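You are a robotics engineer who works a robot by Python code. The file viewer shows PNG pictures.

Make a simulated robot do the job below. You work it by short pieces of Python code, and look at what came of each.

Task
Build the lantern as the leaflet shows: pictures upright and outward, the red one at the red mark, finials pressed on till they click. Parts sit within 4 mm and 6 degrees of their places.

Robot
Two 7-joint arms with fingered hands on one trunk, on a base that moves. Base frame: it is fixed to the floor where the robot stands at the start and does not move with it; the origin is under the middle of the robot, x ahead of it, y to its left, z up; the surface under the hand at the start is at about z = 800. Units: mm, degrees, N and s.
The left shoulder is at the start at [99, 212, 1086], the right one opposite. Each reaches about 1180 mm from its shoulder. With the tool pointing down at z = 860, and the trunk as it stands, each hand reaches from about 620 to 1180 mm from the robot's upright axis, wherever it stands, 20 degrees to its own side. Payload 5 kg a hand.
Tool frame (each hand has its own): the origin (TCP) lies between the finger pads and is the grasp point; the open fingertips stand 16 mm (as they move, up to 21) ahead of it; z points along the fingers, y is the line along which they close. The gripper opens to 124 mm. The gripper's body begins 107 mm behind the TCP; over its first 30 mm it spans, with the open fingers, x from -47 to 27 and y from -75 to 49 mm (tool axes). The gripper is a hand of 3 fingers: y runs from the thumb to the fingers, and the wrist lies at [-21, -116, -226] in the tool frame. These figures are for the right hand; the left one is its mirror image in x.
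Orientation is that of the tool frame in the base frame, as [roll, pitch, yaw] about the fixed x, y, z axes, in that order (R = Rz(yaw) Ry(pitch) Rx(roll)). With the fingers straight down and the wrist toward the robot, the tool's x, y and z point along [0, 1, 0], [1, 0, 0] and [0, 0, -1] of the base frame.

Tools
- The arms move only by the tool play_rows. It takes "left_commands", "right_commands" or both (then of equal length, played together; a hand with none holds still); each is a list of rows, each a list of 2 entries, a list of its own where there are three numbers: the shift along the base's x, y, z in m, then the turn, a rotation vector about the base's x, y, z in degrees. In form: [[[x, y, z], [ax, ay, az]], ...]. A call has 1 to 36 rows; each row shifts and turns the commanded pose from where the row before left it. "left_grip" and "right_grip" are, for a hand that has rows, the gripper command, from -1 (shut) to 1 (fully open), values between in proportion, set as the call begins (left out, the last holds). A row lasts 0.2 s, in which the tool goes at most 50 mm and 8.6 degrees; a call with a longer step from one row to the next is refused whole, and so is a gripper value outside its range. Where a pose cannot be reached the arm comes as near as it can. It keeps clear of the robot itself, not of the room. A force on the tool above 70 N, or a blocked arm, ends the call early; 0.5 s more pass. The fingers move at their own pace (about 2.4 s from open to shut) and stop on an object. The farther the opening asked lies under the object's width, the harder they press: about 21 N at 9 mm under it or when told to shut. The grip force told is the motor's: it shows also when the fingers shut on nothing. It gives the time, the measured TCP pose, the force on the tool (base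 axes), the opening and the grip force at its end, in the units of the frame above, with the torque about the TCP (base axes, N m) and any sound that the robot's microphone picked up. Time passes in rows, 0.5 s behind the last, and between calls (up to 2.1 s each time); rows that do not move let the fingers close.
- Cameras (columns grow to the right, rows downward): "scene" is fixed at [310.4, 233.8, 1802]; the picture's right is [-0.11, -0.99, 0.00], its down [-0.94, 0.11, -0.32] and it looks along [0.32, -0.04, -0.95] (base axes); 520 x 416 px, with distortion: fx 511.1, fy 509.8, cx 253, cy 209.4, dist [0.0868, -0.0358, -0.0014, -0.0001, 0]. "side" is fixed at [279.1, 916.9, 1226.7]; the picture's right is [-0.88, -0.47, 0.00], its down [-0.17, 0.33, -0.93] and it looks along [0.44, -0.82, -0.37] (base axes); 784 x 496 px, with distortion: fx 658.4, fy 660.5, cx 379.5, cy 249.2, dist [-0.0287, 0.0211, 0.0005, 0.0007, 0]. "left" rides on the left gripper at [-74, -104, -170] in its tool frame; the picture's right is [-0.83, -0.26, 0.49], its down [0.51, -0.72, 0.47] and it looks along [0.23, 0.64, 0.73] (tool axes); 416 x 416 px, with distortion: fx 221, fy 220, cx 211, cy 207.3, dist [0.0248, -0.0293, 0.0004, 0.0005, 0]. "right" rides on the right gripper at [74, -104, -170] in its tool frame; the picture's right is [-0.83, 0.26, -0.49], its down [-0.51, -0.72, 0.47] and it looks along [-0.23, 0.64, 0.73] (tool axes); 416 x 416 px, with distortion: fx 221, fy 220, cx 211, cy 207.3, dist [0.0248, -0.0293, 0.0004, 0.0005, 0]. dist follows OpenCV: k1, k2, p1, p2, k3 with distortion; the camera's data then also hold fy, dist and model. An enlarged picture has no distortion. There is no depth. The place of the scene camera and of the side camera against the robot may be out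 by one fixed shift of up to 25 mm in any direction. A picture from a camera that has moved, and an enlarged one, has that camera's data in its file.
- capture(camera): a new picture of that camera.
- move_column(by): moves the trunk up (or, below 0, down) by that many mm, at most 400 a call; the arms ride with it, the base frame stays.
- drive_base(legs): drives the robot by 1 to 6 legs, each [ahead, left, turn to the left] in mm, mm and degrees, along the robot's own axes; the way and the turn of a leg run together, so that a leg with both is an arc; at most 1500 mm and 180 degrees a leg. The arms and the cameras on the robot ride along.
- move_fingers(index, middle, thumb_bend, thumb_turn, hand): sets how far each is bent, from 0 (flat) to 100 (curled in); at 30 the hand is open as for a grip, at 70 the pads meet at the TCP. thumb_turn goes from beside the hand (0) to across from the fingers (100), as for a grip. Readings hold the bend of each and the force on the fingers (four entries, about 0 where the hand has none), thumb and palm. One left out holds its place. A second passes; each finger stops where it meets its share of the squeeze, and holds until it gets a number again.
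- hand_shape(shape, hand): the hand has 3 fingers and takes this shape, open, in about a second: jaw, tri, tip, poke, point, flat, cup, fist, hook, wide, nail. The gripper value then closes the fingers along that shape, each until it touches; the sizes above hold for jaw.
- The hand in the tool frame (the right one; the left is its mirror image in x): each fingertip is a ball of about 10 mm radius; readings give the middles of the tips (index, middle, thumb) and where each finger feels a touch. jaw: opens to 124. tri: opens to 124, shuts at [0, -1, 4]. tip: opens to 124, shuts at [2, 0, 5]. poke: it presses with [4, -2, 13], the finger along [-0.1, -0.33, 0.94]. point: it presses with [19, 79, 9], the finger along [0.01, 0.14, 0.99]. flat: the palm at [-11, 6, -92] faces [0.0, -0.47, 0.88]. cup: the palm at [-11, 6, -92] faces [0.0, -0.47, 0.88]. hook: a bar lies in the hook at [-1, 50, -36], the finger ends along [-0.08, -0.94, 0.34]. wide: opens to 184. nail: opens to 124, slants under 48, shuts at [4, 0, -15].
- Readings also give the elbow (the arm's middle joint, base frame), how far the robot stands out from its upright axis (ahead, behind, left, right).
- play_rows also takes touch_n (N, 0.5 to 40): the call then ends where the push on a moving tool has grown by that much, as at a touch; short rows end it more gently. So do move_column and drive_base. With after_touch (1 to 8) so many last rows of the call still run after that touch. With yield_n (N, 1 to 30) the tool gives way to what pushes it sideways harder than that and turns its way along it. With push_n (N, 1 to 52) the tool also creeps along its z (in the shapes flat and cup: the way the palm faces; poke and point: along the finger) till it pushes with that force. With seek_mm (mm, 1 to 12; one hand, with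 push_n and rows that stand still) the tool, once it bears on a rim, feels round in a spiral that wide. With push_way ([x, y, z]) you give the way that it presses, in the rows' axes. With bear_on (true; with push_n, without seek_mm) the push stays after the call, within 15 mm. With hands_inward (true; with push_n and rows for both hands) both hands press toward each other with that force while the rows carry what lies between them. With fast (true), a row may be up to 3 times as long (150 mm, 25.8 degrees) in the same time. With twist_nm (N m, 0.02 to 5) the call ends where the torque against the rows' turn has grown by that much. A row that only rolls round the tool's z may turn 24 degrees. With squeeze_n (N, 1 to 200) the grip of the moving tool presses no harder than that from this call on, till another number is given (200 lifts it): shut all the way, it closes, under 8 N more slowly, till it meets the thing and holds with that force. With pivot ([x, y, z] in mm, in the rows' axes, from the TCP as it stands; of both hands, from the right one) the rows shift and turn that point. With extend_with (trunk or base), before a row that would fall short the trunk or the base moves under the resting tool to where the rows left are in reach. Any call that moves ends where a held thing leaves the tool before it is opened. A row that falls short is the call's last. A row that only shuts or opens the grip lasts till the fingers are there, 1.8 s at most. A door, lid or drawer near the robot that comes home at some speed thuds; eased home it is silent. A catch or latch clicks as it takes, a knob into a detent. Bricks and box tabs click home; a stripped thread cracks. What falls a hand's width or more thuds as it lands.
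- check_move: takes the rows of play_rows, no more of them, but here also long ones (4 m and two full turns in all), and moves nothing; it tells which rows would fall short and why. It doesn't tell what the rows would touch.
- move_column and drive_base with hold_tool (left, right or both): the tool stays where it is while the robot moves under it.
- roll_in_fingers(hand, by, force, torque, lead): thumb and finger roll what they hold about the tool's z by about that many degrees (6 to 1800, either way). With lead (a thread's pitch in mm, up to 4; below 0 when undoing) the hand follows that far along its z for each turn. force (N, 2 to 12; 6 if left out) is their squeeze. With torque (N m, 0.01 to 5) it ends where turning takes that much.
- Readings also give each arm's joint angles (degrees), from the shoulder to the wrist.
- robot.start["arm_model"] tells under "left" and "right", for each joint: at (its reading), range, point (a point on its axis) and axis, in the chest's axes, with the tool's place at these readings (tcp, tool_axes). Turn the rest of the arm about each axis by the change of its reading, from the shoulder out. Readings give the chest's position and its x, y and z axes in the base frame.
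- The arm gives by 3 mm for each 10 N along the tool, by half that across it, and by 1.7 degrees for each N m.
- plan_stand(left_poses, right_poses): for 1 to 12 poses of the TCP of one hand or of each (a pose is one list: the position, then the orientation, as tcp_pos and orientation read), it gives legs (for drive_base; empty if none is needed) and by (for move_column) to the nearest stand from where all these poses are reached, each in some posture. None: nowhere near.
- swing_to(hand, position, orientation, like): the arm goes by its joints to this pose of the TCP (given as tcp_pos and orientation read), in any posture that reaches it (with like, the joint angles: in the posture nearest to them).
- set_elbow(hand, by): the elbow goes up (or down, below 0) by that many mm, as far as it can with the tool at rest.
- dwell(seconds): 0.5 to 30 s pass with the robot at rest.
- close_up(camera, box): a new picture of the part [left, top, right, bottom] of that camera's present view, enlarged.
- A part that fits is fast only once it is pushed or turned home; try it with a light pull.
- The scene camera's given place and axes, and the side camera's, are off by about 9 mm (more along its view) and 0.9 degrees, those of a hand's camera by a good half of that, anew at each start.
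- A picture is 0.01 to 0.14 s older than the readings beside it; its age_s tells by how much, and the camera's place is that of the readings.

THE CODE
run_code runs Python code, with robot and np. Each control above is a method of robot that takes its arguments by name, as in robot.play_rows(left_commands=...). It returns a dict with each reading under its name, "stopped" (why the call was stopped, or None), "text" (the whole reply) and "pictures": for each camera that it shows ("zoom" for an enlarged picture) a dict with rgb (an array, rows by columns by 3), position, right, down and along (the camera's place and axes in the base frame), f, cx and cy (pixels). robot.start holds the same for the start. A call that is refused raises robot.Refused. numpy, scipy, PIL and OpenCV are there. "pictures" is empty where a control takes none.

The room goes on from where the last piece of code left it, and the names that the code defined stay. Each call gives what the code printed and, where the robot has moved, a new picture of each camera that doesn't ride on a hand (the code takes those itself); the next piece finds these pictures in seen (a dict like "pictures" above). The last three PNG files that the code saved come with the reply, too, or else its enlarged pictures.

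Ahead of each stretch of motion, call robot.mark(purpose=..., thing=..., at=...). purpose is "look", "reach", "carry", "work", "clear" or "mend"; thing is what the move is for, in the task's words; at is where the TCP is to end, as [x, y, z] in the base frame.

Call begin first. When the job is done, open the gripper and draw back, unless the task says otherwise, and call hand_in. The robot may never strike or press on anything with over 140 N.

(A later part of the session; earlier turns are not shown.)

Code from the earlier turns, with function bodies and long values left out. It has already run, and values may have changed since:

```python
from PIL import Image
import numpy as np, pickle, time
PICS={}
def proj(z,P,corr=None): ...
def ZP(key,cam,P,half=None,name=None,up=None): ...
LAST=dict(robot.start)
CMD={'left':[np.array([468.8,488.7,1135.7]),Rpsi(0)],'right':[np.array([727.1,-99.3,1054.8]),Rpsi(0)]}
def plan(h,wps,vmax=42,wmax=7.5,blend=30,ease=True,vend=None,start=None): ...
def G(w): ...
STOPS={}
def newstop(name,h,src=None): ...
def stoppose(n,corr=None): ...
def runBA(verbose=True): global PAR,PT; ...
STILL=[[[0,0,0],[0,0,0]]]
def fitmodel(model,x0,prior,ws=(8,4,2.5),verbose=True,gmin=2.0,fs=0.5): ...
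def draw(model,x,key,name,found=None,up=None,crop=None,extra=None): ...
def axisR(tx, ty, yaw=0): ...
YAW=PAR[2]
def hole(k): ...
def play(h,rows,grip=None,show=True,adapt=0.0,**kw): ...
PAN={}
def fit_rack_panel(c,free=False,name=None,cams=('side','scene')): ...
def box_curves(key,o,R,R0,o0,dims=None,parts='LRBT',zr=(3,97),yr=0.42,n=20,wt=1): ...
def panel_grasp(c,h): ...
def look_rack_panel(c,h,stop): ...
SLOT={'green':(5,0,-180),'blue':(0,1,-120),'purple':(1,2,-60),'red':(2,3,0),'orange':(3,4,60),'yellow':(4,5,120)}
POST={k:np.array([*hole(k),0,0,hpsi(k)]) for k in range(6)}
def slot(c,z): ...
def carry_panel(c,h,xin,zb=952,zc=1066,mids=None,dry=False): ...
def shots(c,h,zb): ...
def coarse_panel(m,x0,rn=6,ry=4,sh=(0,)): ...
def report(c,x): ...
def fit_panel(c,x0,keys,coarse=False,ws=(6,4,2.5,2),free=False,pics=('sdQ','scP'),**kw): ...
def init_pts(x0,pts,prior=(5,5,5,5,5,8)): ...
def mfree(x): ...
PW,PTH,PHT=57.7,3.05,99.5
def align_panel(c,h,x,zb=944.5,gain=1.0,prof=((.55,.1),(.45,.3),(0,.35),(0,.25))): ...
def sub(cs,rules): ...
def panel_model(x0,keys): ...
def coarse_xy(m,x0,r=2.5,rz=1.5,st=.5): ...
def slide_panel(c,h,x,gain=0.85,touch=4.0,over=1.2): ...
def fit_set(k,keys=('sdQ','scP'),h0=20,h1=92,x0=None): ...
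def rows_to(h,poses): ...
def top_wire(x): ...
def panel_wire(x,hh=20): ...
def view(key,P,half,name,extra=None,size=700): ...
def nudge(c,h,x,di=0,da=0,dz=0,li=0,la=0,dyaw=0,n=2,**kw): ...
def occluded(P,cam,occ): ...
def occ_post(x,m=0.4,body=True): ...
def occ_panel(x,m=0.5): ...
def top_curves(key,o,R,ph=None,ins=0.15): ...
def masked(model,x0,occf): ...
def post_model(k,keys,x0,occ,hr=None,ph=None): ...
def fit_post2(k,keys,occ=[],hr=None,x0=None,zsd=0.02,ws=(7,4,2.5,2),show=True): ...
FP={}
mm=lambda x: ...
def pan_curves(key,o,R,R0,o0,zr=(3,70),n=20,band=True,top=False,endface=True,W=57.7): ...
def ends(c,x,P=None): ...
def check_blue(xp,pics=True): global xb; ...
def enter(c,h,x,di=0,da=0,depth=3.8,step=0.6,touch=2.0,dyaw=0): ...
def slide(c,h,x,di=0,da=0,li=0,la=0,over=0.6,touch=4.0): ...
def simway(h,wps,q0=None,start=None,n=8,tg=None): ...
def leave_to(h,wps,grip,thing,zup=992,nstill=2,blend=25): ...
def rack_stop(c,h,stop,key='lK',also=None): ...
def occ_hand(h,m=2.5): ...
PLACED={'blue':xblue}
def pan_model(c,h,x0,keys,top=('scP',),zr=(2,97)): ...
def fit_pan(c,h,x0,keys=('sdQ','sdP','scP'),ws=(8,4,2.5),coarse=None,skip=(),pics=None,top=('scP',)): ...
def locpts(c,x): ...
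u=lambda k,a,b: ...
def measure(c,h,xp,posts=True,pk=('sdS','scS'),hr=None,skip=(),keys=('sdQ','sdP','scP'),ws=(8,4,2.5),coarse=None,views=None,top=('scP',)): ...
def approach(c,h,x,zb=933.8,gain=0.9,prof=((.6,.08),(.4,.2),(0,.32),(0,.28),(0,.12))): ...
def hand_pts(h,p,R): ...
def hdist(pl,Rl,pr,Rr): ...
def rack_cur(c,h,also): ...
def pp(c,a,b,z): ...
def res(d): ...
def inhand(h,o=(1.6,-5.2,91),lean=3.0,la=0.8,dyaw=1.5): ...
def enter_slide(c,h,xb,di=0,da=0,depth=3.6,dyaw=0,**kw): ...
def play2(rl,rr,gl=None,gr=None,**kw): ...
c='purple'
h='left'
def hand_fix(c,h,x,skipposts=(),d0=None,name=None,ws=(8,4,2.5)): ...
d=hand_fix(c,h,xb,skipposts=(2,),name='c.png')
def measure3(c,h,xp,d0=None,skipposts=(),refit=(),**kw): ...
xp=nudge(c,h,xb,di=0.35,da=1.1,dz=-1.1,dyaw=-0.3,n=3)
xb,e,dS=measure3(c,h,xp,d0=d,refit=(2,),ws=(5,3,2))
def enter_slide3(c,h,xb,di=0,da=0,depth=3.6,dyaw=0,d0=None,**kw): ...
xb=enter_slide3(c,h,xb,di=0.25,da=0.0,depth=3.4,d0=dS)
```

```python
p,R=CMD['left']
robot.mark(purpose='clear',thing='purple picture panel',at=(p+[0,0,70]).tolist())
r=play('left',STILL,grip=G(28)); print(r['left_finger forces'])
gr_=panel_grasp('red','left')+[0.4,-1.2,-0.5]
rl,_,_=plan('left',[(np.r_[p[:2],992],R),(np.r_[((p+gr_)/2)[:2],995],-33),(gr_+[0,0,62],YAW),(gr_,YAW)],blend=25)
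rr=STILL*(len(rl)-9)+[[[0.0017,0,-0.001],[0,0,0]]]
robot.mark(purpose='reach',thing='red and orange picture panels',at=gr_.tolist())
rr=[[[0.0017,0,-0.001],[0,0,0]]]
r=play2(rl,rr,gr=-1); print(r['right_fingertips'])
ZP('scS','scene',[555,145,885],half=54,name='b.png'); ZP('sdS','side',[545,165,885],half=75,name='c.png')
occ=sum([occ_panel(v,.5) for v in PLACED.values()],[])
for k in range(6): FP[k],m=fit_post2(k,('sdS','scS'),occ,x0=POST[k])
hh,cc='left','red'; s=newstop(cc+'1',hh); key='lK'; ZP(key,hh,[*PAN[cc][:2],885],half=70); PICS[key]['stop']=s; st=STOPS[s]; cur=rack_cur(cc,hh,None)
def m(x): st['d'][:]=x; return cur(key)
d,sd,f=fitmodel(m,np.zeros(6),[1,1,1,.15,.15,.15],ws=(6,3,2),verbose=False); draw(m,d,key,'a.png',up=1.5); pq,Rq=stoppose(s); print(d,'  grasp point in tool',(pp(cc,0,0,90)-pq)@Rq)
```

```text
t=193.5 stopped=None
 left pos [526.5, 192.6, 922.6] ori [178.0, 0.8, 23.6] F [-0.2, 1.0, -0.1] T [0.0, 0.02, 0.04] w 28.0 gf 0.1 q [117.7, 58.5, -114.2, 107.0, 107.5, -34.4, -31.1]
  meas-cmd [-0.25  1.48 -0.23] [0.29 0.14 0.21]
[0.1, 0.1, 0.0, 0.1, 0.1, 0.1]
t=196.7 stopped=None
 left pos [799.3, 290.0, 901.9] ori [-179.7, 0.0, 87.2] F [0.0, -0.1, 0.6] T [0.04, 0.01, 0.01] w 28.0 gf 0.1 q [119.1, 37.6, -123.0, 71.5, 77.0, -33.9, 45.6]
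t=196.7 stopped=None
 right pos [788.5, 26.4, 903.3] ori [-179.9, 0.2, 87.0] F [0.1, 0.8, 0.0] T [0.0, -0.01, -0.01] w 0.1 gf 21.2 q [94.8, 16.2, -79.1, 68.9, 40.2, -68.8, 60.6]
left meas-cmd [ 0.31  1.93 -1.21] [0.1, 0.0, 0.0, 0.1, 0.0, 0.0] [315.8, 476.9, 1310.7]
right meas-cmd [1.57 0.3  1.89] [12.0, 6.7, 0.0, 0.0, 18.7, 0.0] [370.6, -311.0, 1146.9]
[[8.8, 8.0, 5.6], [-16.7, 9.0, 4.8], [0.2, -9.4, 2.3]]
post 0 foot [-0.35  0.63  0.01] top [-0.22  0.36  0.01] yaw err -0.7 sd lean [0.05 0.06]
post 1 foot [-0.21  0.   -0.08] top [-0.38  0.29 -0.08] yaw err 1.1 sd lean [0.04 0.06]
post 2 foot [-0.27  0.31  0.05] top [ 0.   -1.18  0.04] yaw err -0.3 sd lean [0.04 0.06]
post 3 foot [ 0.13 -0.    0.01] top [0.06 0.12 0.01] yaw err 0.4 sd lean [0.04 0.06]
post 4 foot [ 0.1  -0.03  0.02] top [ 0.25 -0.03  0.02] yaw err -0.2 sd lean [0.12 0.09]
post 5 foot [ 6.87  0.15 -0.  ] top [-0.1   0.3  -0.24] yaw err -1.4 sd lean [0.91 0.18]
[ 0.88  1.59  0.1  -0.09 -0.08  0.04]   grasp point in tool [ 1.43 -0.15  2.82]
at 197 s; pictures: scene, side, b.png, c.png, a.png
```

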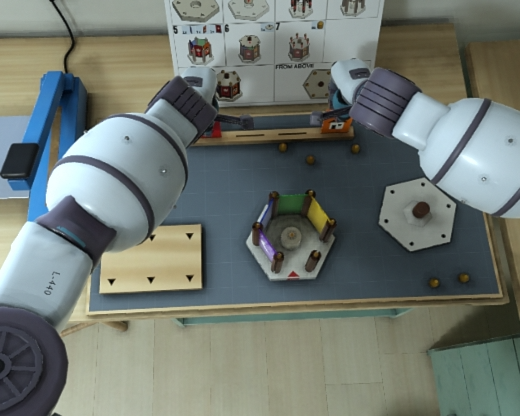

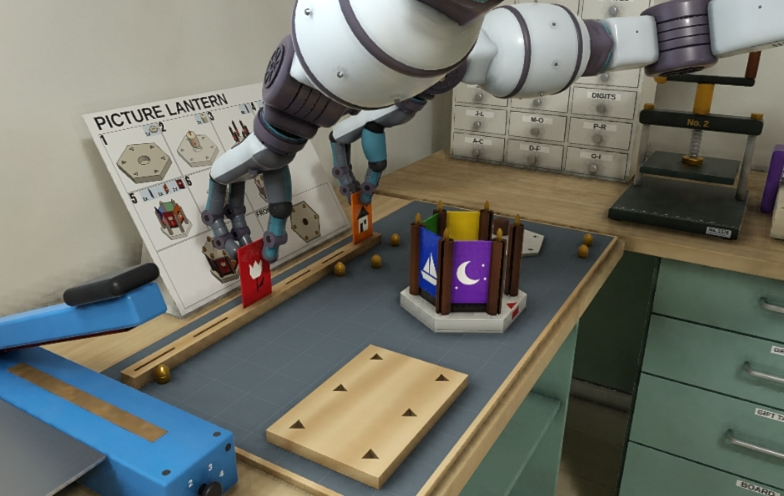

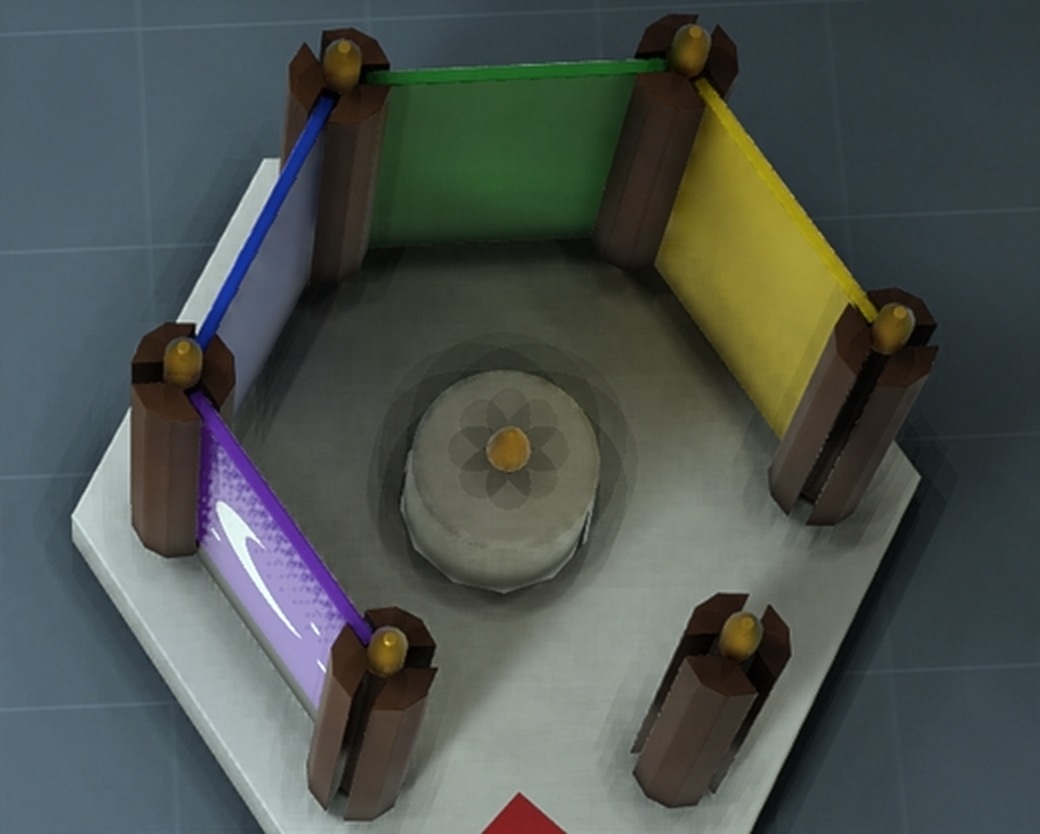

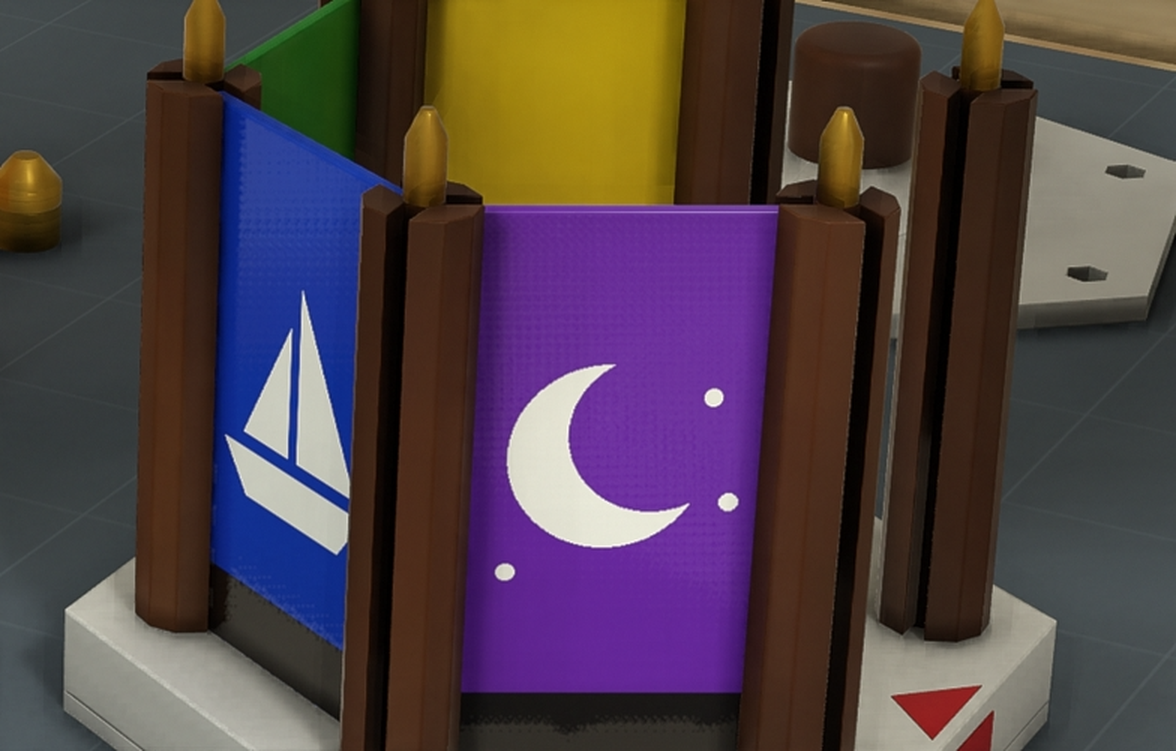

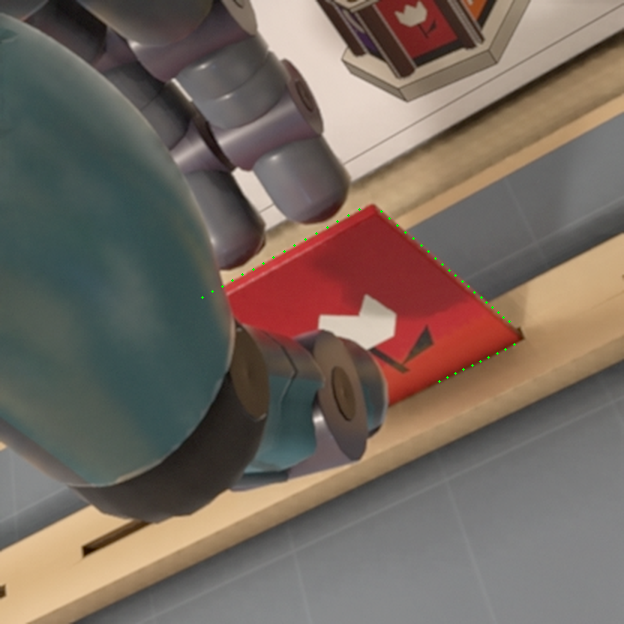

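```python
FP[5]=POST[5].copy()
for k in range(5): POST[k]=FP[k].copy()
c='orange'; h='right'
ty=np.array(LAST[h+'_fingertips'])[:,1]; yo=((ty[0]+ty[1])/2+ty[2])/2
xin=inhand(h,o=(3.8,-3.8+yo,92),lean=2.4,la=-0.2,dyaw=0.8); print(xin)
r=carry_panel(c,h,xin,zb=951); print(r[h+'_finger forces'],r[h+'_fingertips'])
shots(c,h,951); o,yaw=slot(c,951); xp=np.array([*o,0,0,yaw])
for k_,n_ in (('sdQ','a.png'),('scP','b.png'),('lP','c.png')):
    draw(lambda x:[],None,k_,n_,extra=panel_wire(xp,99.5),up=1)
print(locpts(c,xp))
```

```text
[782.48  22.53 809.41   2.41   0.07  -3.81]
13 every row is in reach
right fingertips at the last pose, as now bent (base frame): [[518.0, 110.0, 1041.0], [540.0, 98.0, 1041.0], [517.0, 91.0, 1042.0]]
t=199.7 stopped=None
 right pos [521.4, 98.3, 1046.2] ori [177.8, 0.0, 147.7] F [0.6, -0.5, 0.0] T [0.01, 0.02, 0.01] w 0.1 gf 21.1 q [97.4, 31.2, -73.7, 110.2, 67.4, -64.8, 20.0]
  meas-cmd [ 0.66 -1.11  3.09] [-0.28 -0.06 -0.06]
[11.8, 6.5, 0.0, 0.1, 18.4, 0.1] [[8.8, 8.0, 5.6], [-16.7, 9.0, 4.8], [0.2, -9.4, 2.3]]
{'Lb': array([438.62, 431.89]), 'Rb': array([321.81, 381.56])}
at 200 s; pictures: scene, side, a.png, b.png, c.png
```

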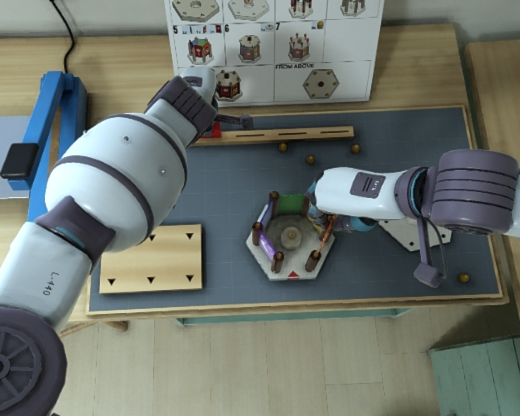

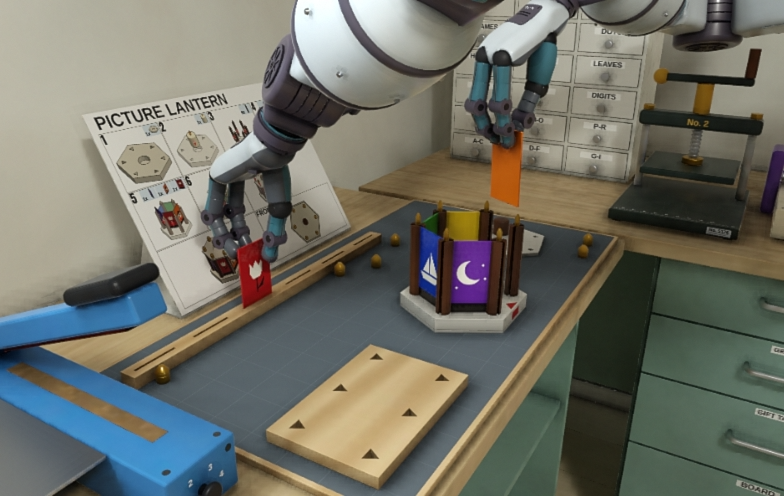

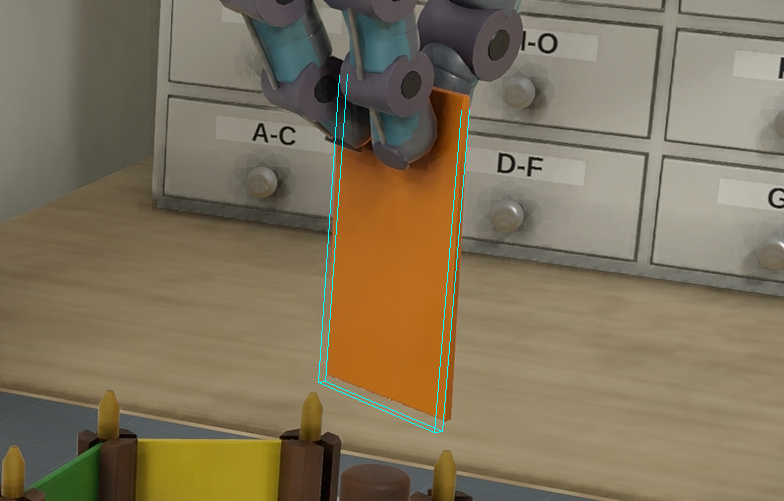

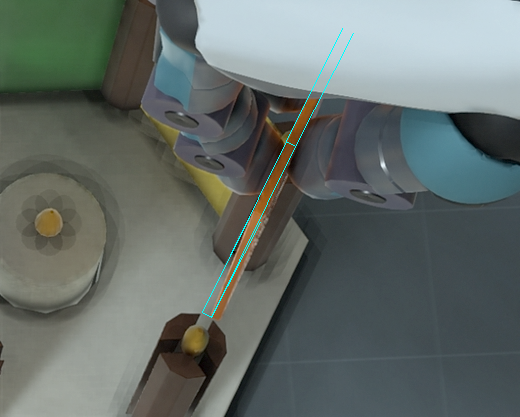

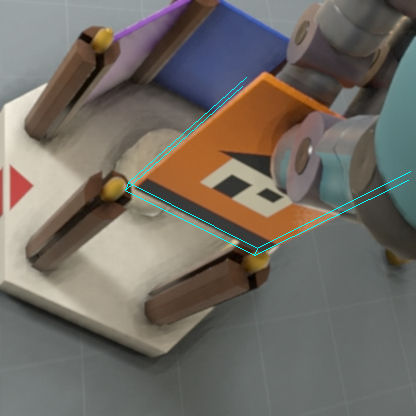

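```python
Rz=axisR(0,0,60); d0=np.r_[Rz@[-1,2.8,2.5],Rz@[0.17,0.65,0]]
dS=hand_fix(c,h,xp,d0=d0,name='c.png',ws=(12,7,4,2.5))
x0=init_pts(xp,[('sdQ',[-1.5,28.8,0],u('sdQ',452,418)),('sdQ',[1.5,-28.8,0],u('sdQ',328,374)),('sdQ',[-1.5,28.8,PHT],u('sdQ',470,95)),('scP',[0,28.8,0],u('scP',216,318)),('lP',[-1.5,28.8,0],u('lP',130,191)),('lP',[1.5,28.8,PHT],u('lP',264,72))])
xb=fit_pan(c,h,x0,keys=('sdQ','sdP','scP','lQ'),ws=(5,3,2),skip=('scP:B','scP:F','scP:Tb','scP:Tf'),pics=('lQ','scP')); ends(c,xb)
```

```text
stop [-2.39 -0.02 -0.91 -0.34  0.22 -0.15] sd [0.18 0.1  0.12 0.04 0.08 0.03] inliers 672
init [521.12  95.47 954.47   1.69   0.76  57.05] res 1.5
  sdQ:Nb 30/30 sdQ:Nf 27/30 sdQ:F 21/21 sdQ:B 38/38 sdP:Nb 20/30 sdP:Nf 18/30 sdP:F 16/21 sdP:B 38/38 scP:Nb 16/30 scP:Nf 30/30 lQ:Nb 20/30 lQ:Nf 28/30 lQ:F 10/10 lQ:B 38/38
[521.33  96.32 954.31   1.57   0.36  57.24] sd [0.03 0.03 0.02 0.03 0.04 0.04]
orange: bottom z 954.31 | off inward -1.93 along 1.30 | lean inward 1.15 along -1.12 | yaw err 0.29
   post 3 (L): panel end inward -2.05 | gap to pin -0.37 | over top 24.05
   post 4 (R): panel end inward -1.81 | gap to pin 2.24 | over top 23.03
at 200 s; pictures: c.png, a.png, b.png
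```

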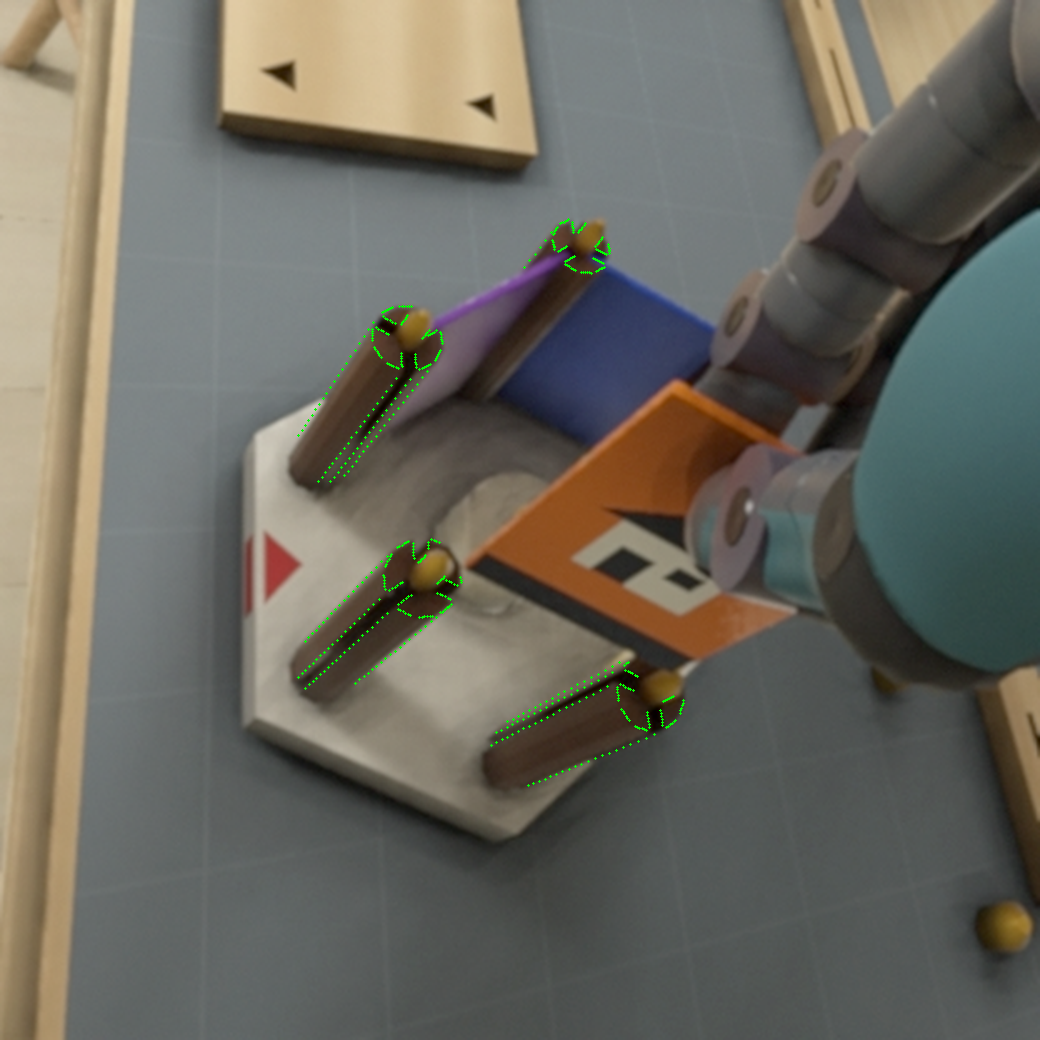

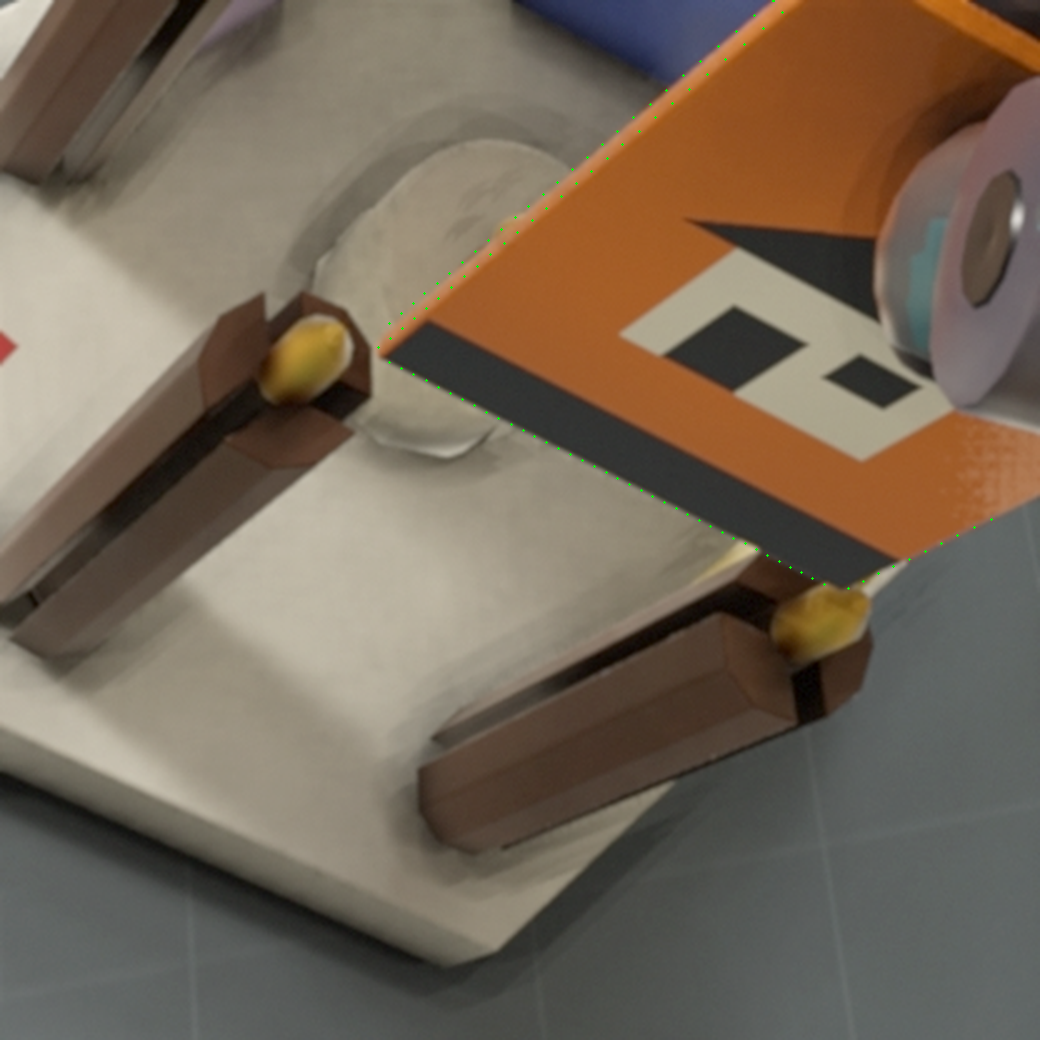

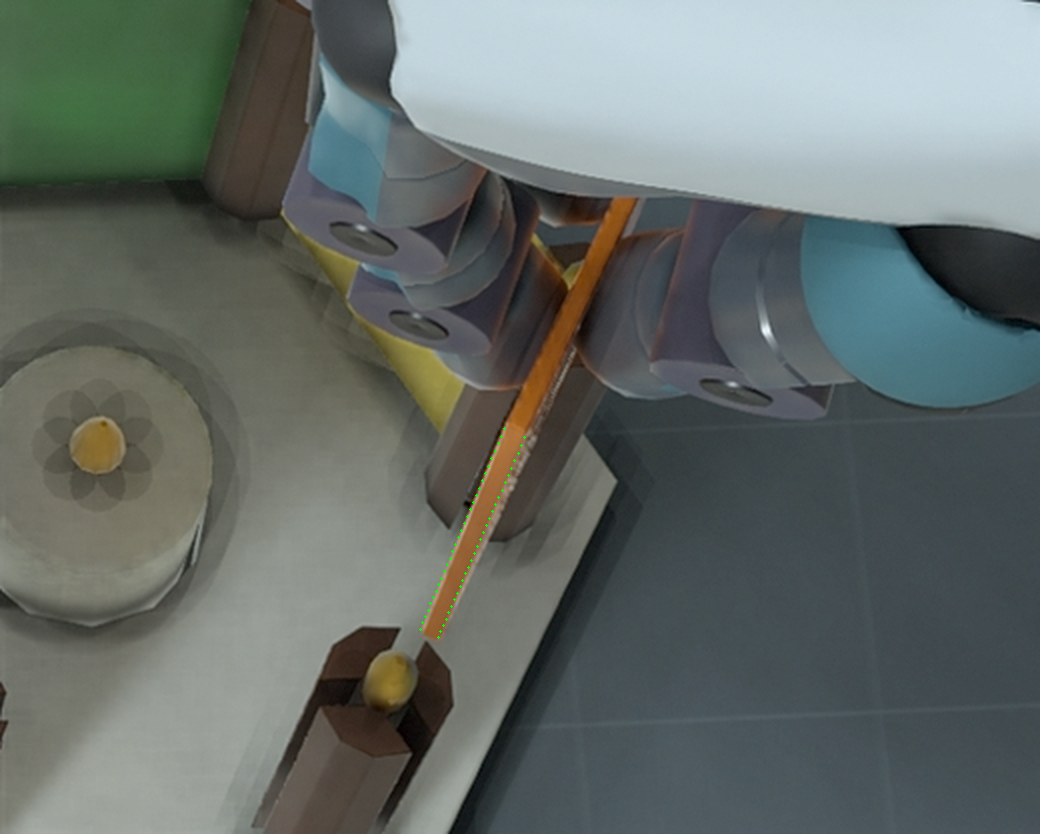

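```python
SK=('scP:B','scP:F','scP:Tb','scP:Tf')
xp=approach(c,h,xb,zb=933.0,gain=0.88,prof=((.55,.08),(.45,.2),(0,.28),(0,.25),(0,.13),(0,.06)))
xb,e,dS=measure3(c,h,xp,d0=dS,ws=(8,4,2),skip=SK)
```

```text
t=201.1 stopped=None
 right pos [521.5, 98.8, 1024.5] ori [176.8, 0.9, 147.1] F [-0.4, 0.1, 0.1] T [0.04, 0.01, 0.03] w 0.1 gf 21.0 q [95.5, 31.6, -74.5, 111.0, 63.7, -63.2, 20.9]
  meas-cmd [ 1.01 -0.93  2.72] [-0.22  0.03 -0.4 ]
[12.3, 7.0, 0.0, 0.0, 19.1, 0.0]
stop [-0.72  0.16 -1.42 -0.39  0.38  0.06] sd [0.15 0.09 0.13 0.04 0.08 0.03] inliers 601
  sdQ:Nb 26/26 sdQ:Nf 30/30 sdQ:F 17/18 sdQ:B 37/38 sdP:Nb 17/26 sdP:Nf 18/30 sdP:F 14/18 sdP:B 36/38 scP:Nb 13/28 scP:Nf 27/27 lQ:Nb 23/28 lQ:Nf 29/30 lQ:F 2/10 lQ:B 36/38
[524.18  96.41 933.48  -0.86   0.7   54.89] sd [0.04 0.04 0.03 0.04 0.04 0.05]
orange: bottom z 933.48 | off inward -0.29 along -1.03 | lean inward 0.11 along 1.10 | yaw err -2.06
   post 3 (L): panel end inward 0.62 | gap to pin 1.99 | over top 2.23
   post 4 (R): panel end inward -1.21 | gap to pin -0.08 | over top 3.20
at 201 s; pictures: scene, side, d.png
```

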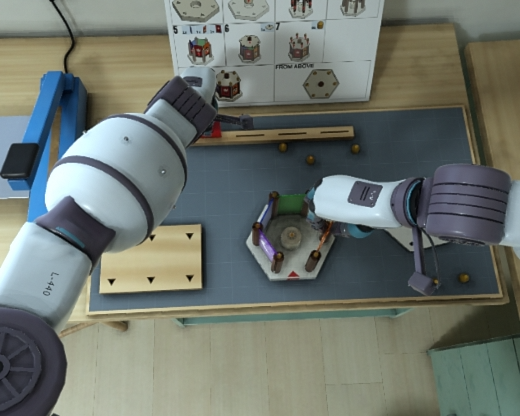

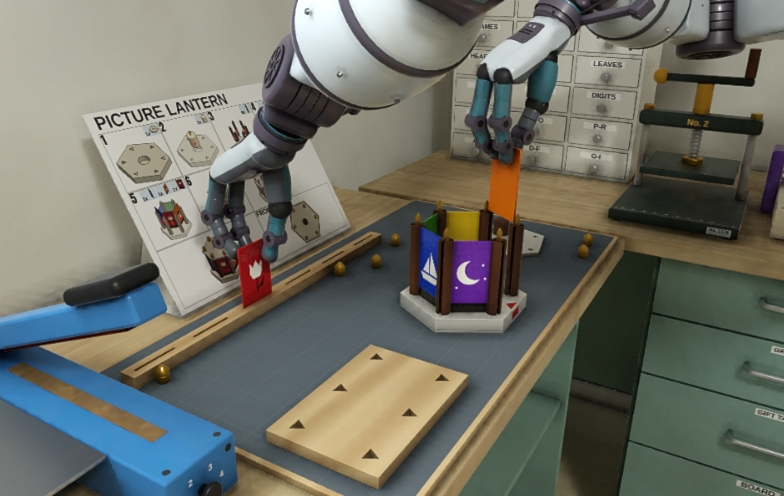

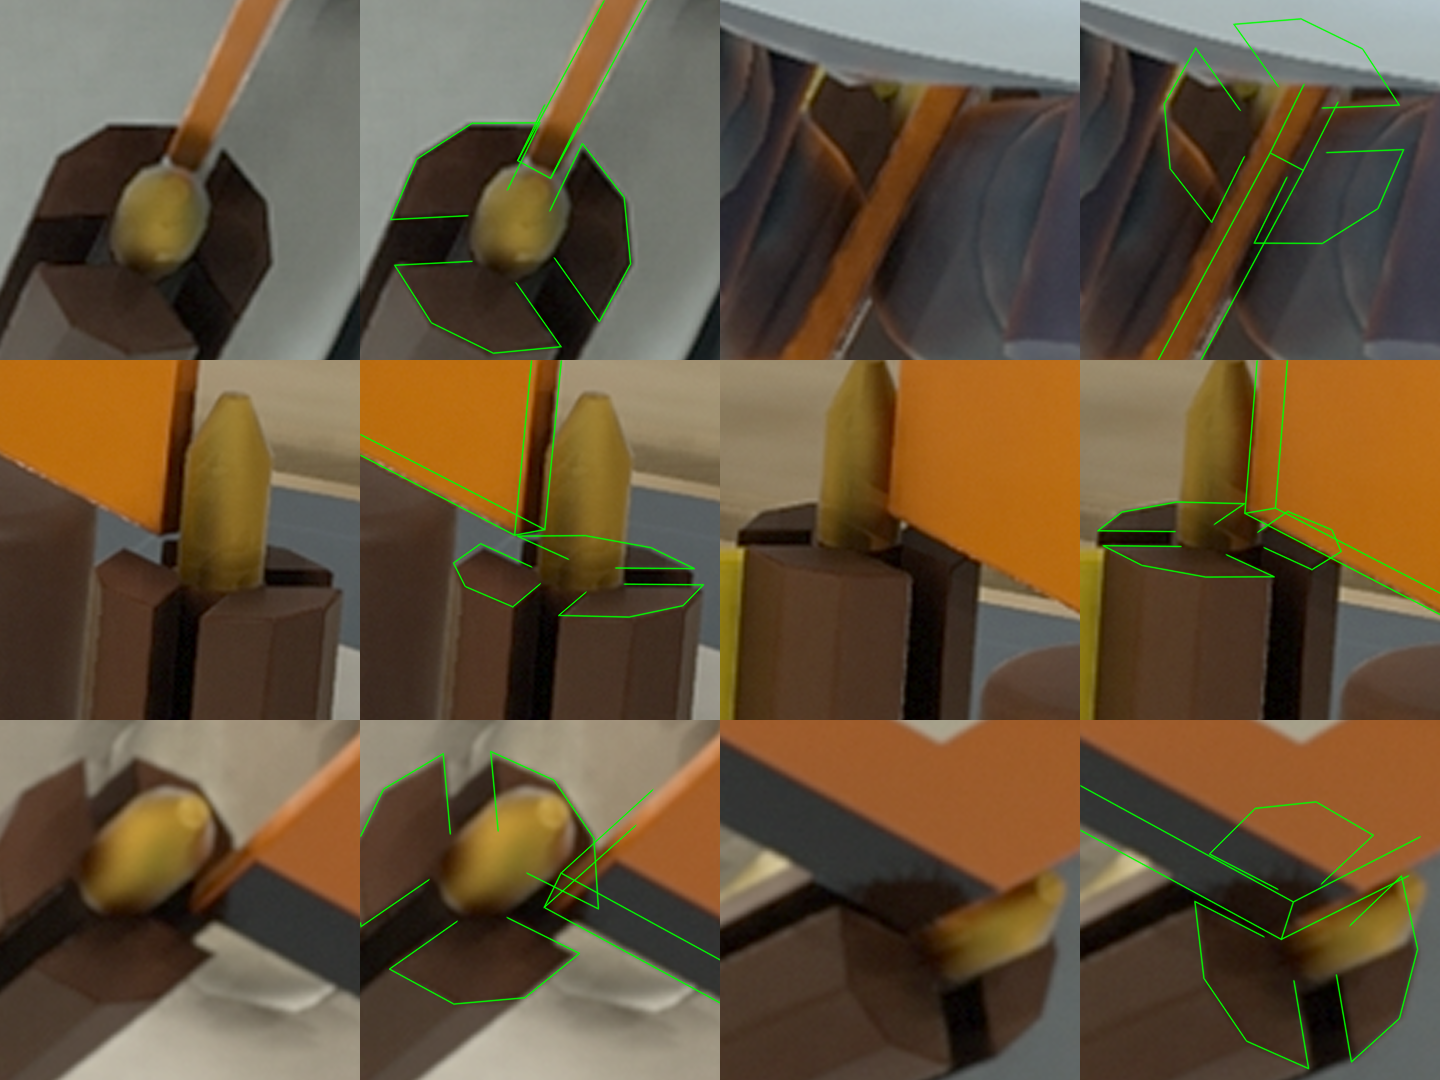

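```python
print(LAST['right_fingertips'],LAST['right_touch'])
xp=nudge(c,h,xb,di=0.25,da=0.85,dz=-0.6,dyaw=1.9,la=-0.6,n=4); print(LAST['right_fingertips'],LAST['right_touch'])
xb,e,dS=measure3(c,h,xp,d0=dS,ws=(6,4,2),skip=SK)
```

```text
[[8.8, 8.0, 5.6], [-16.0, 8.2, 3.8], [0.8, -9.1, 2.9]] [[9.3, 2.2, 3.8], [-15.8, 1.4, 4.1], [-0.5, -1.5, 3.9]]
t=202.3 stopped=None
 right pos [521.2, 100.4, 1023.3] ori [176.7, 0.4, 149.3] F [-0.2, 0.9, -0.2] T [0.02, 0.03, 0.02] w 0.1 gf 20.8 q [95.3, 31.6, -74.2, 110.3, 65.9, -62.3, 17.9]
  meas-cmd [0.62 0.62 2.08] [-0.21 -0.1  -0.1 ]
[12.6, 7.2, 0.1, 0.0, 19.8, 0.1]
[[8.8, 8.0, 5.6], [-15.4, 9.0, 4.5], [0.8, -9.1, 2.9]] [[10.3, 1.1, 4.3], [-14.8, 0.4, 3.9], [0.3, -2.5, 3.4]]
stop [-1.9  -0.55 -0.18 -0.27  0.06  0.08] sd [0.15 0.09 0.11 0.04 0.08 0.03] inliers 574
  sdQ:Nb 26/26 sdQ:Nf 26/26 sdQ:F 21/21 sdQ:B 38/38 sdP:Nb 17/26 sdP:Nf 17/26 sdP:F 17/21 sdP:B 38/38 scP:Nb 24/26 scP:Nf 26/26 lQ:Nb 22/26 lQ:Nf 25/26 lQ:F 5/11 lQ:B 35/38
[523.2   97.9  932.28  -0.22  -0.01  57.79] sd [0.04 0.04 0.02 0.04 0.04 0.05]
orange: bottom z 932.28 | off inward 0.42 along 0.59 | lean inward -0.13 along 0.18 | yaw err 0.84
   post 3 (L): panel end inward 0.05 | gap to pin 0.34 | over top 1.44
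   post 4 (R): panel end inward 0.79 | gap to pin 1.53 | over top 1.58
at 202 s; pictures: scene, side, d.png
```

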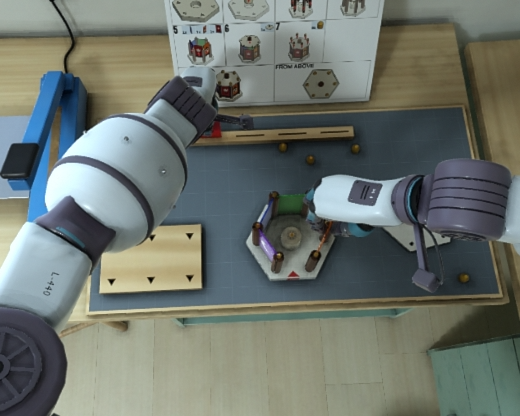

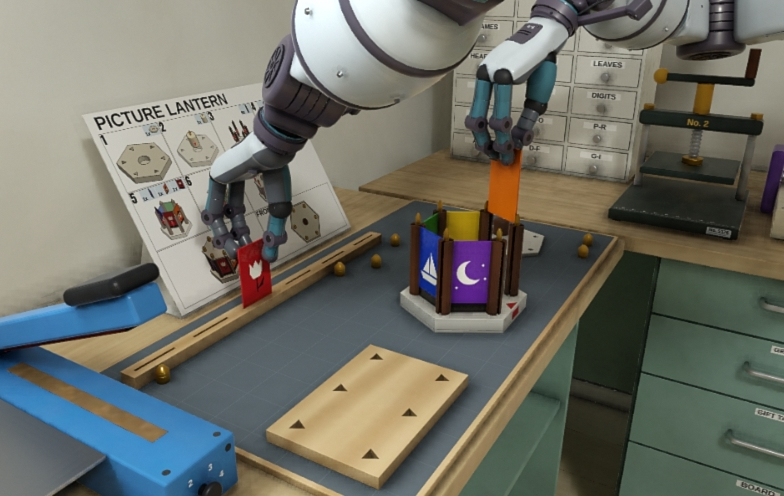

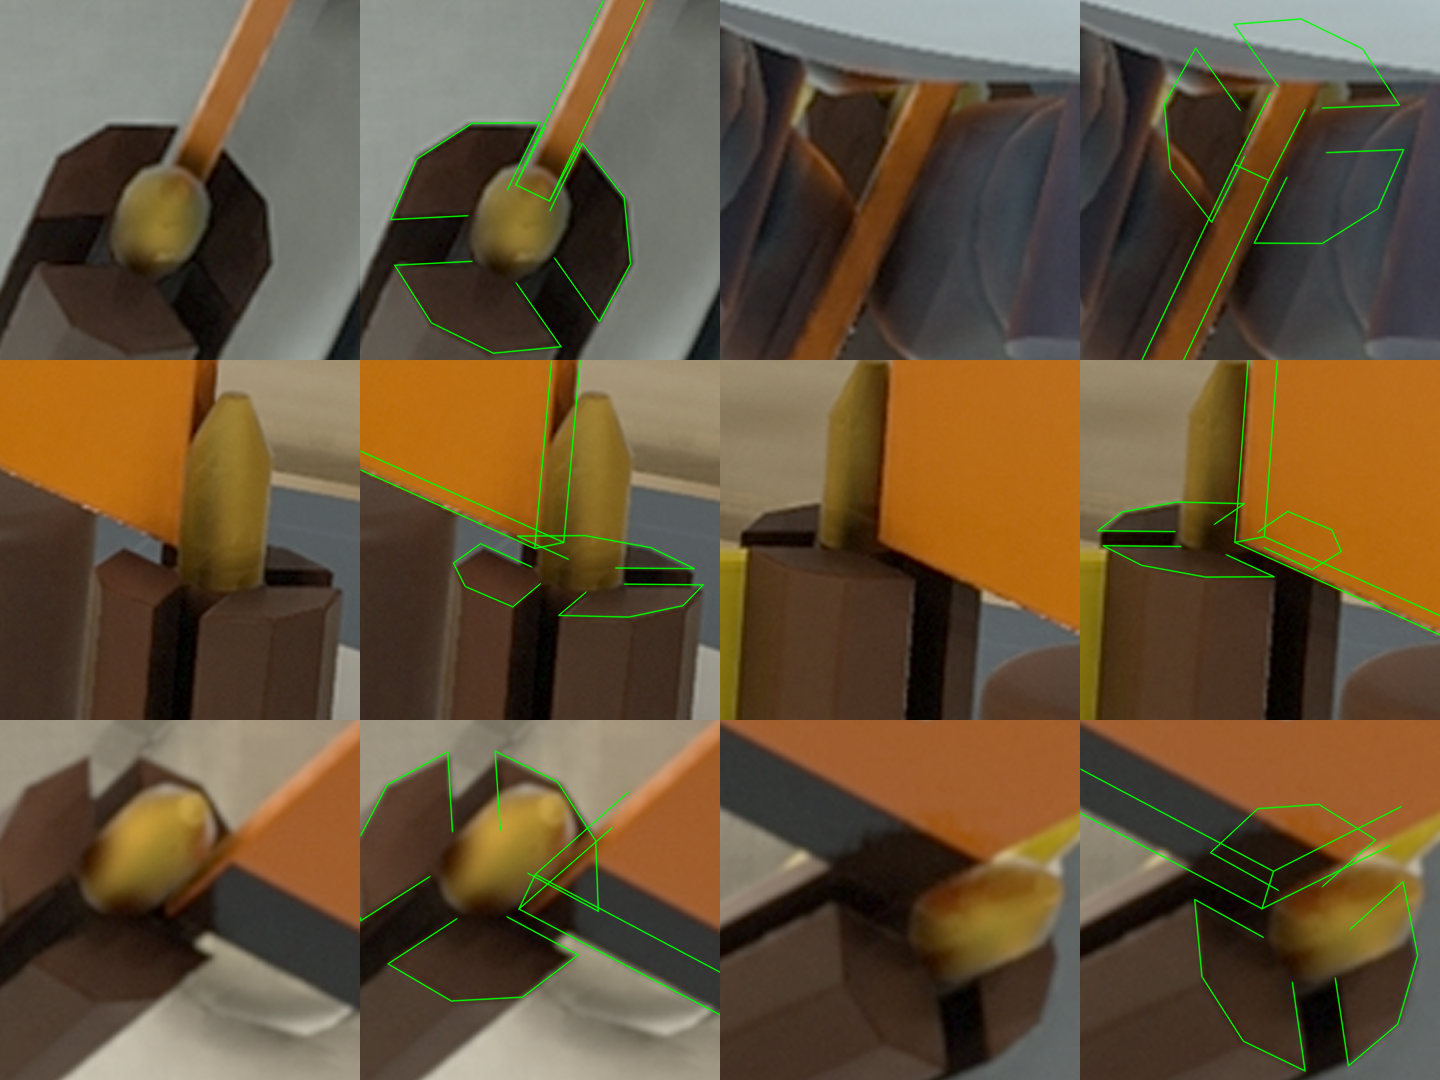

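```python
xp=nudge(c,h,xb,di=-0.35,da=-0.4,dz=-0.4,dyaw=-0.8,n=3); print(LAST['right_fingertips'])
xb,e,dS=measure3(c,h,xp,d0=dS,ws=(6,4,2),skip=SK)
```

```text
t=203.1 stopped=None
 right pos [521.8, 98.6, 1023.1] ori [176.7, 0.4, 148.6] F [0.2, 0.6, -0.5] T [-0.01, -0.01, -0.01] w 0.1 gf 20.7 q [95.3, 31.8, -74.2, 110.4, 65.6, -62.4, 18.5]
  meas-cmd [ 1.05 -0.7   2.28] [-0.21 -0.1   0.  ]
[12.6, 7.2, 0.0, 0.0, 19.8, 0.1]
[[8.8, 8.0, 5.6], [-15.4, 9.0, 4.5], [0.8, -9.1, 2.9]]
stop [-1.75  0.79  0.64 -0.34  0.14  0.08] sd [0.13 0.09 0.11 0.04 0.07 0.03] inliers 599
  sdQ:Nb 26/26 sdQ:Nf 26/26 sdQ:F 21/21 sdQ:B 38/38 sdP:Nb 17/26 sdP:Nf 16/26 sdP:F 17/21 sdP:B 38/38 scP:Nb 22/27 scP:Nf 27/27 lQ:Nb 24/27 lQ:Nf 30/30 lQ:F 5/8 lQ:B 35/38
[523.86  97.18 932.48  -0.21   0.05  57.29] sd [0.04 0.03 0.03 0.05 0.04 0.05]
orange: bottom z 932.48 | off inward 0.18 along -0.35 | lean inward -0.07 along 0.20 | yaw err 0.34
   post 3 (L): panel end inward 0.03 | gap to pin 1.29 | over top 1.63
   post 4 (R): panel end inward 0.33 | gap to pin 0.58 | over top 1.80
at 203 s; pictures: scene, side, d.png
```

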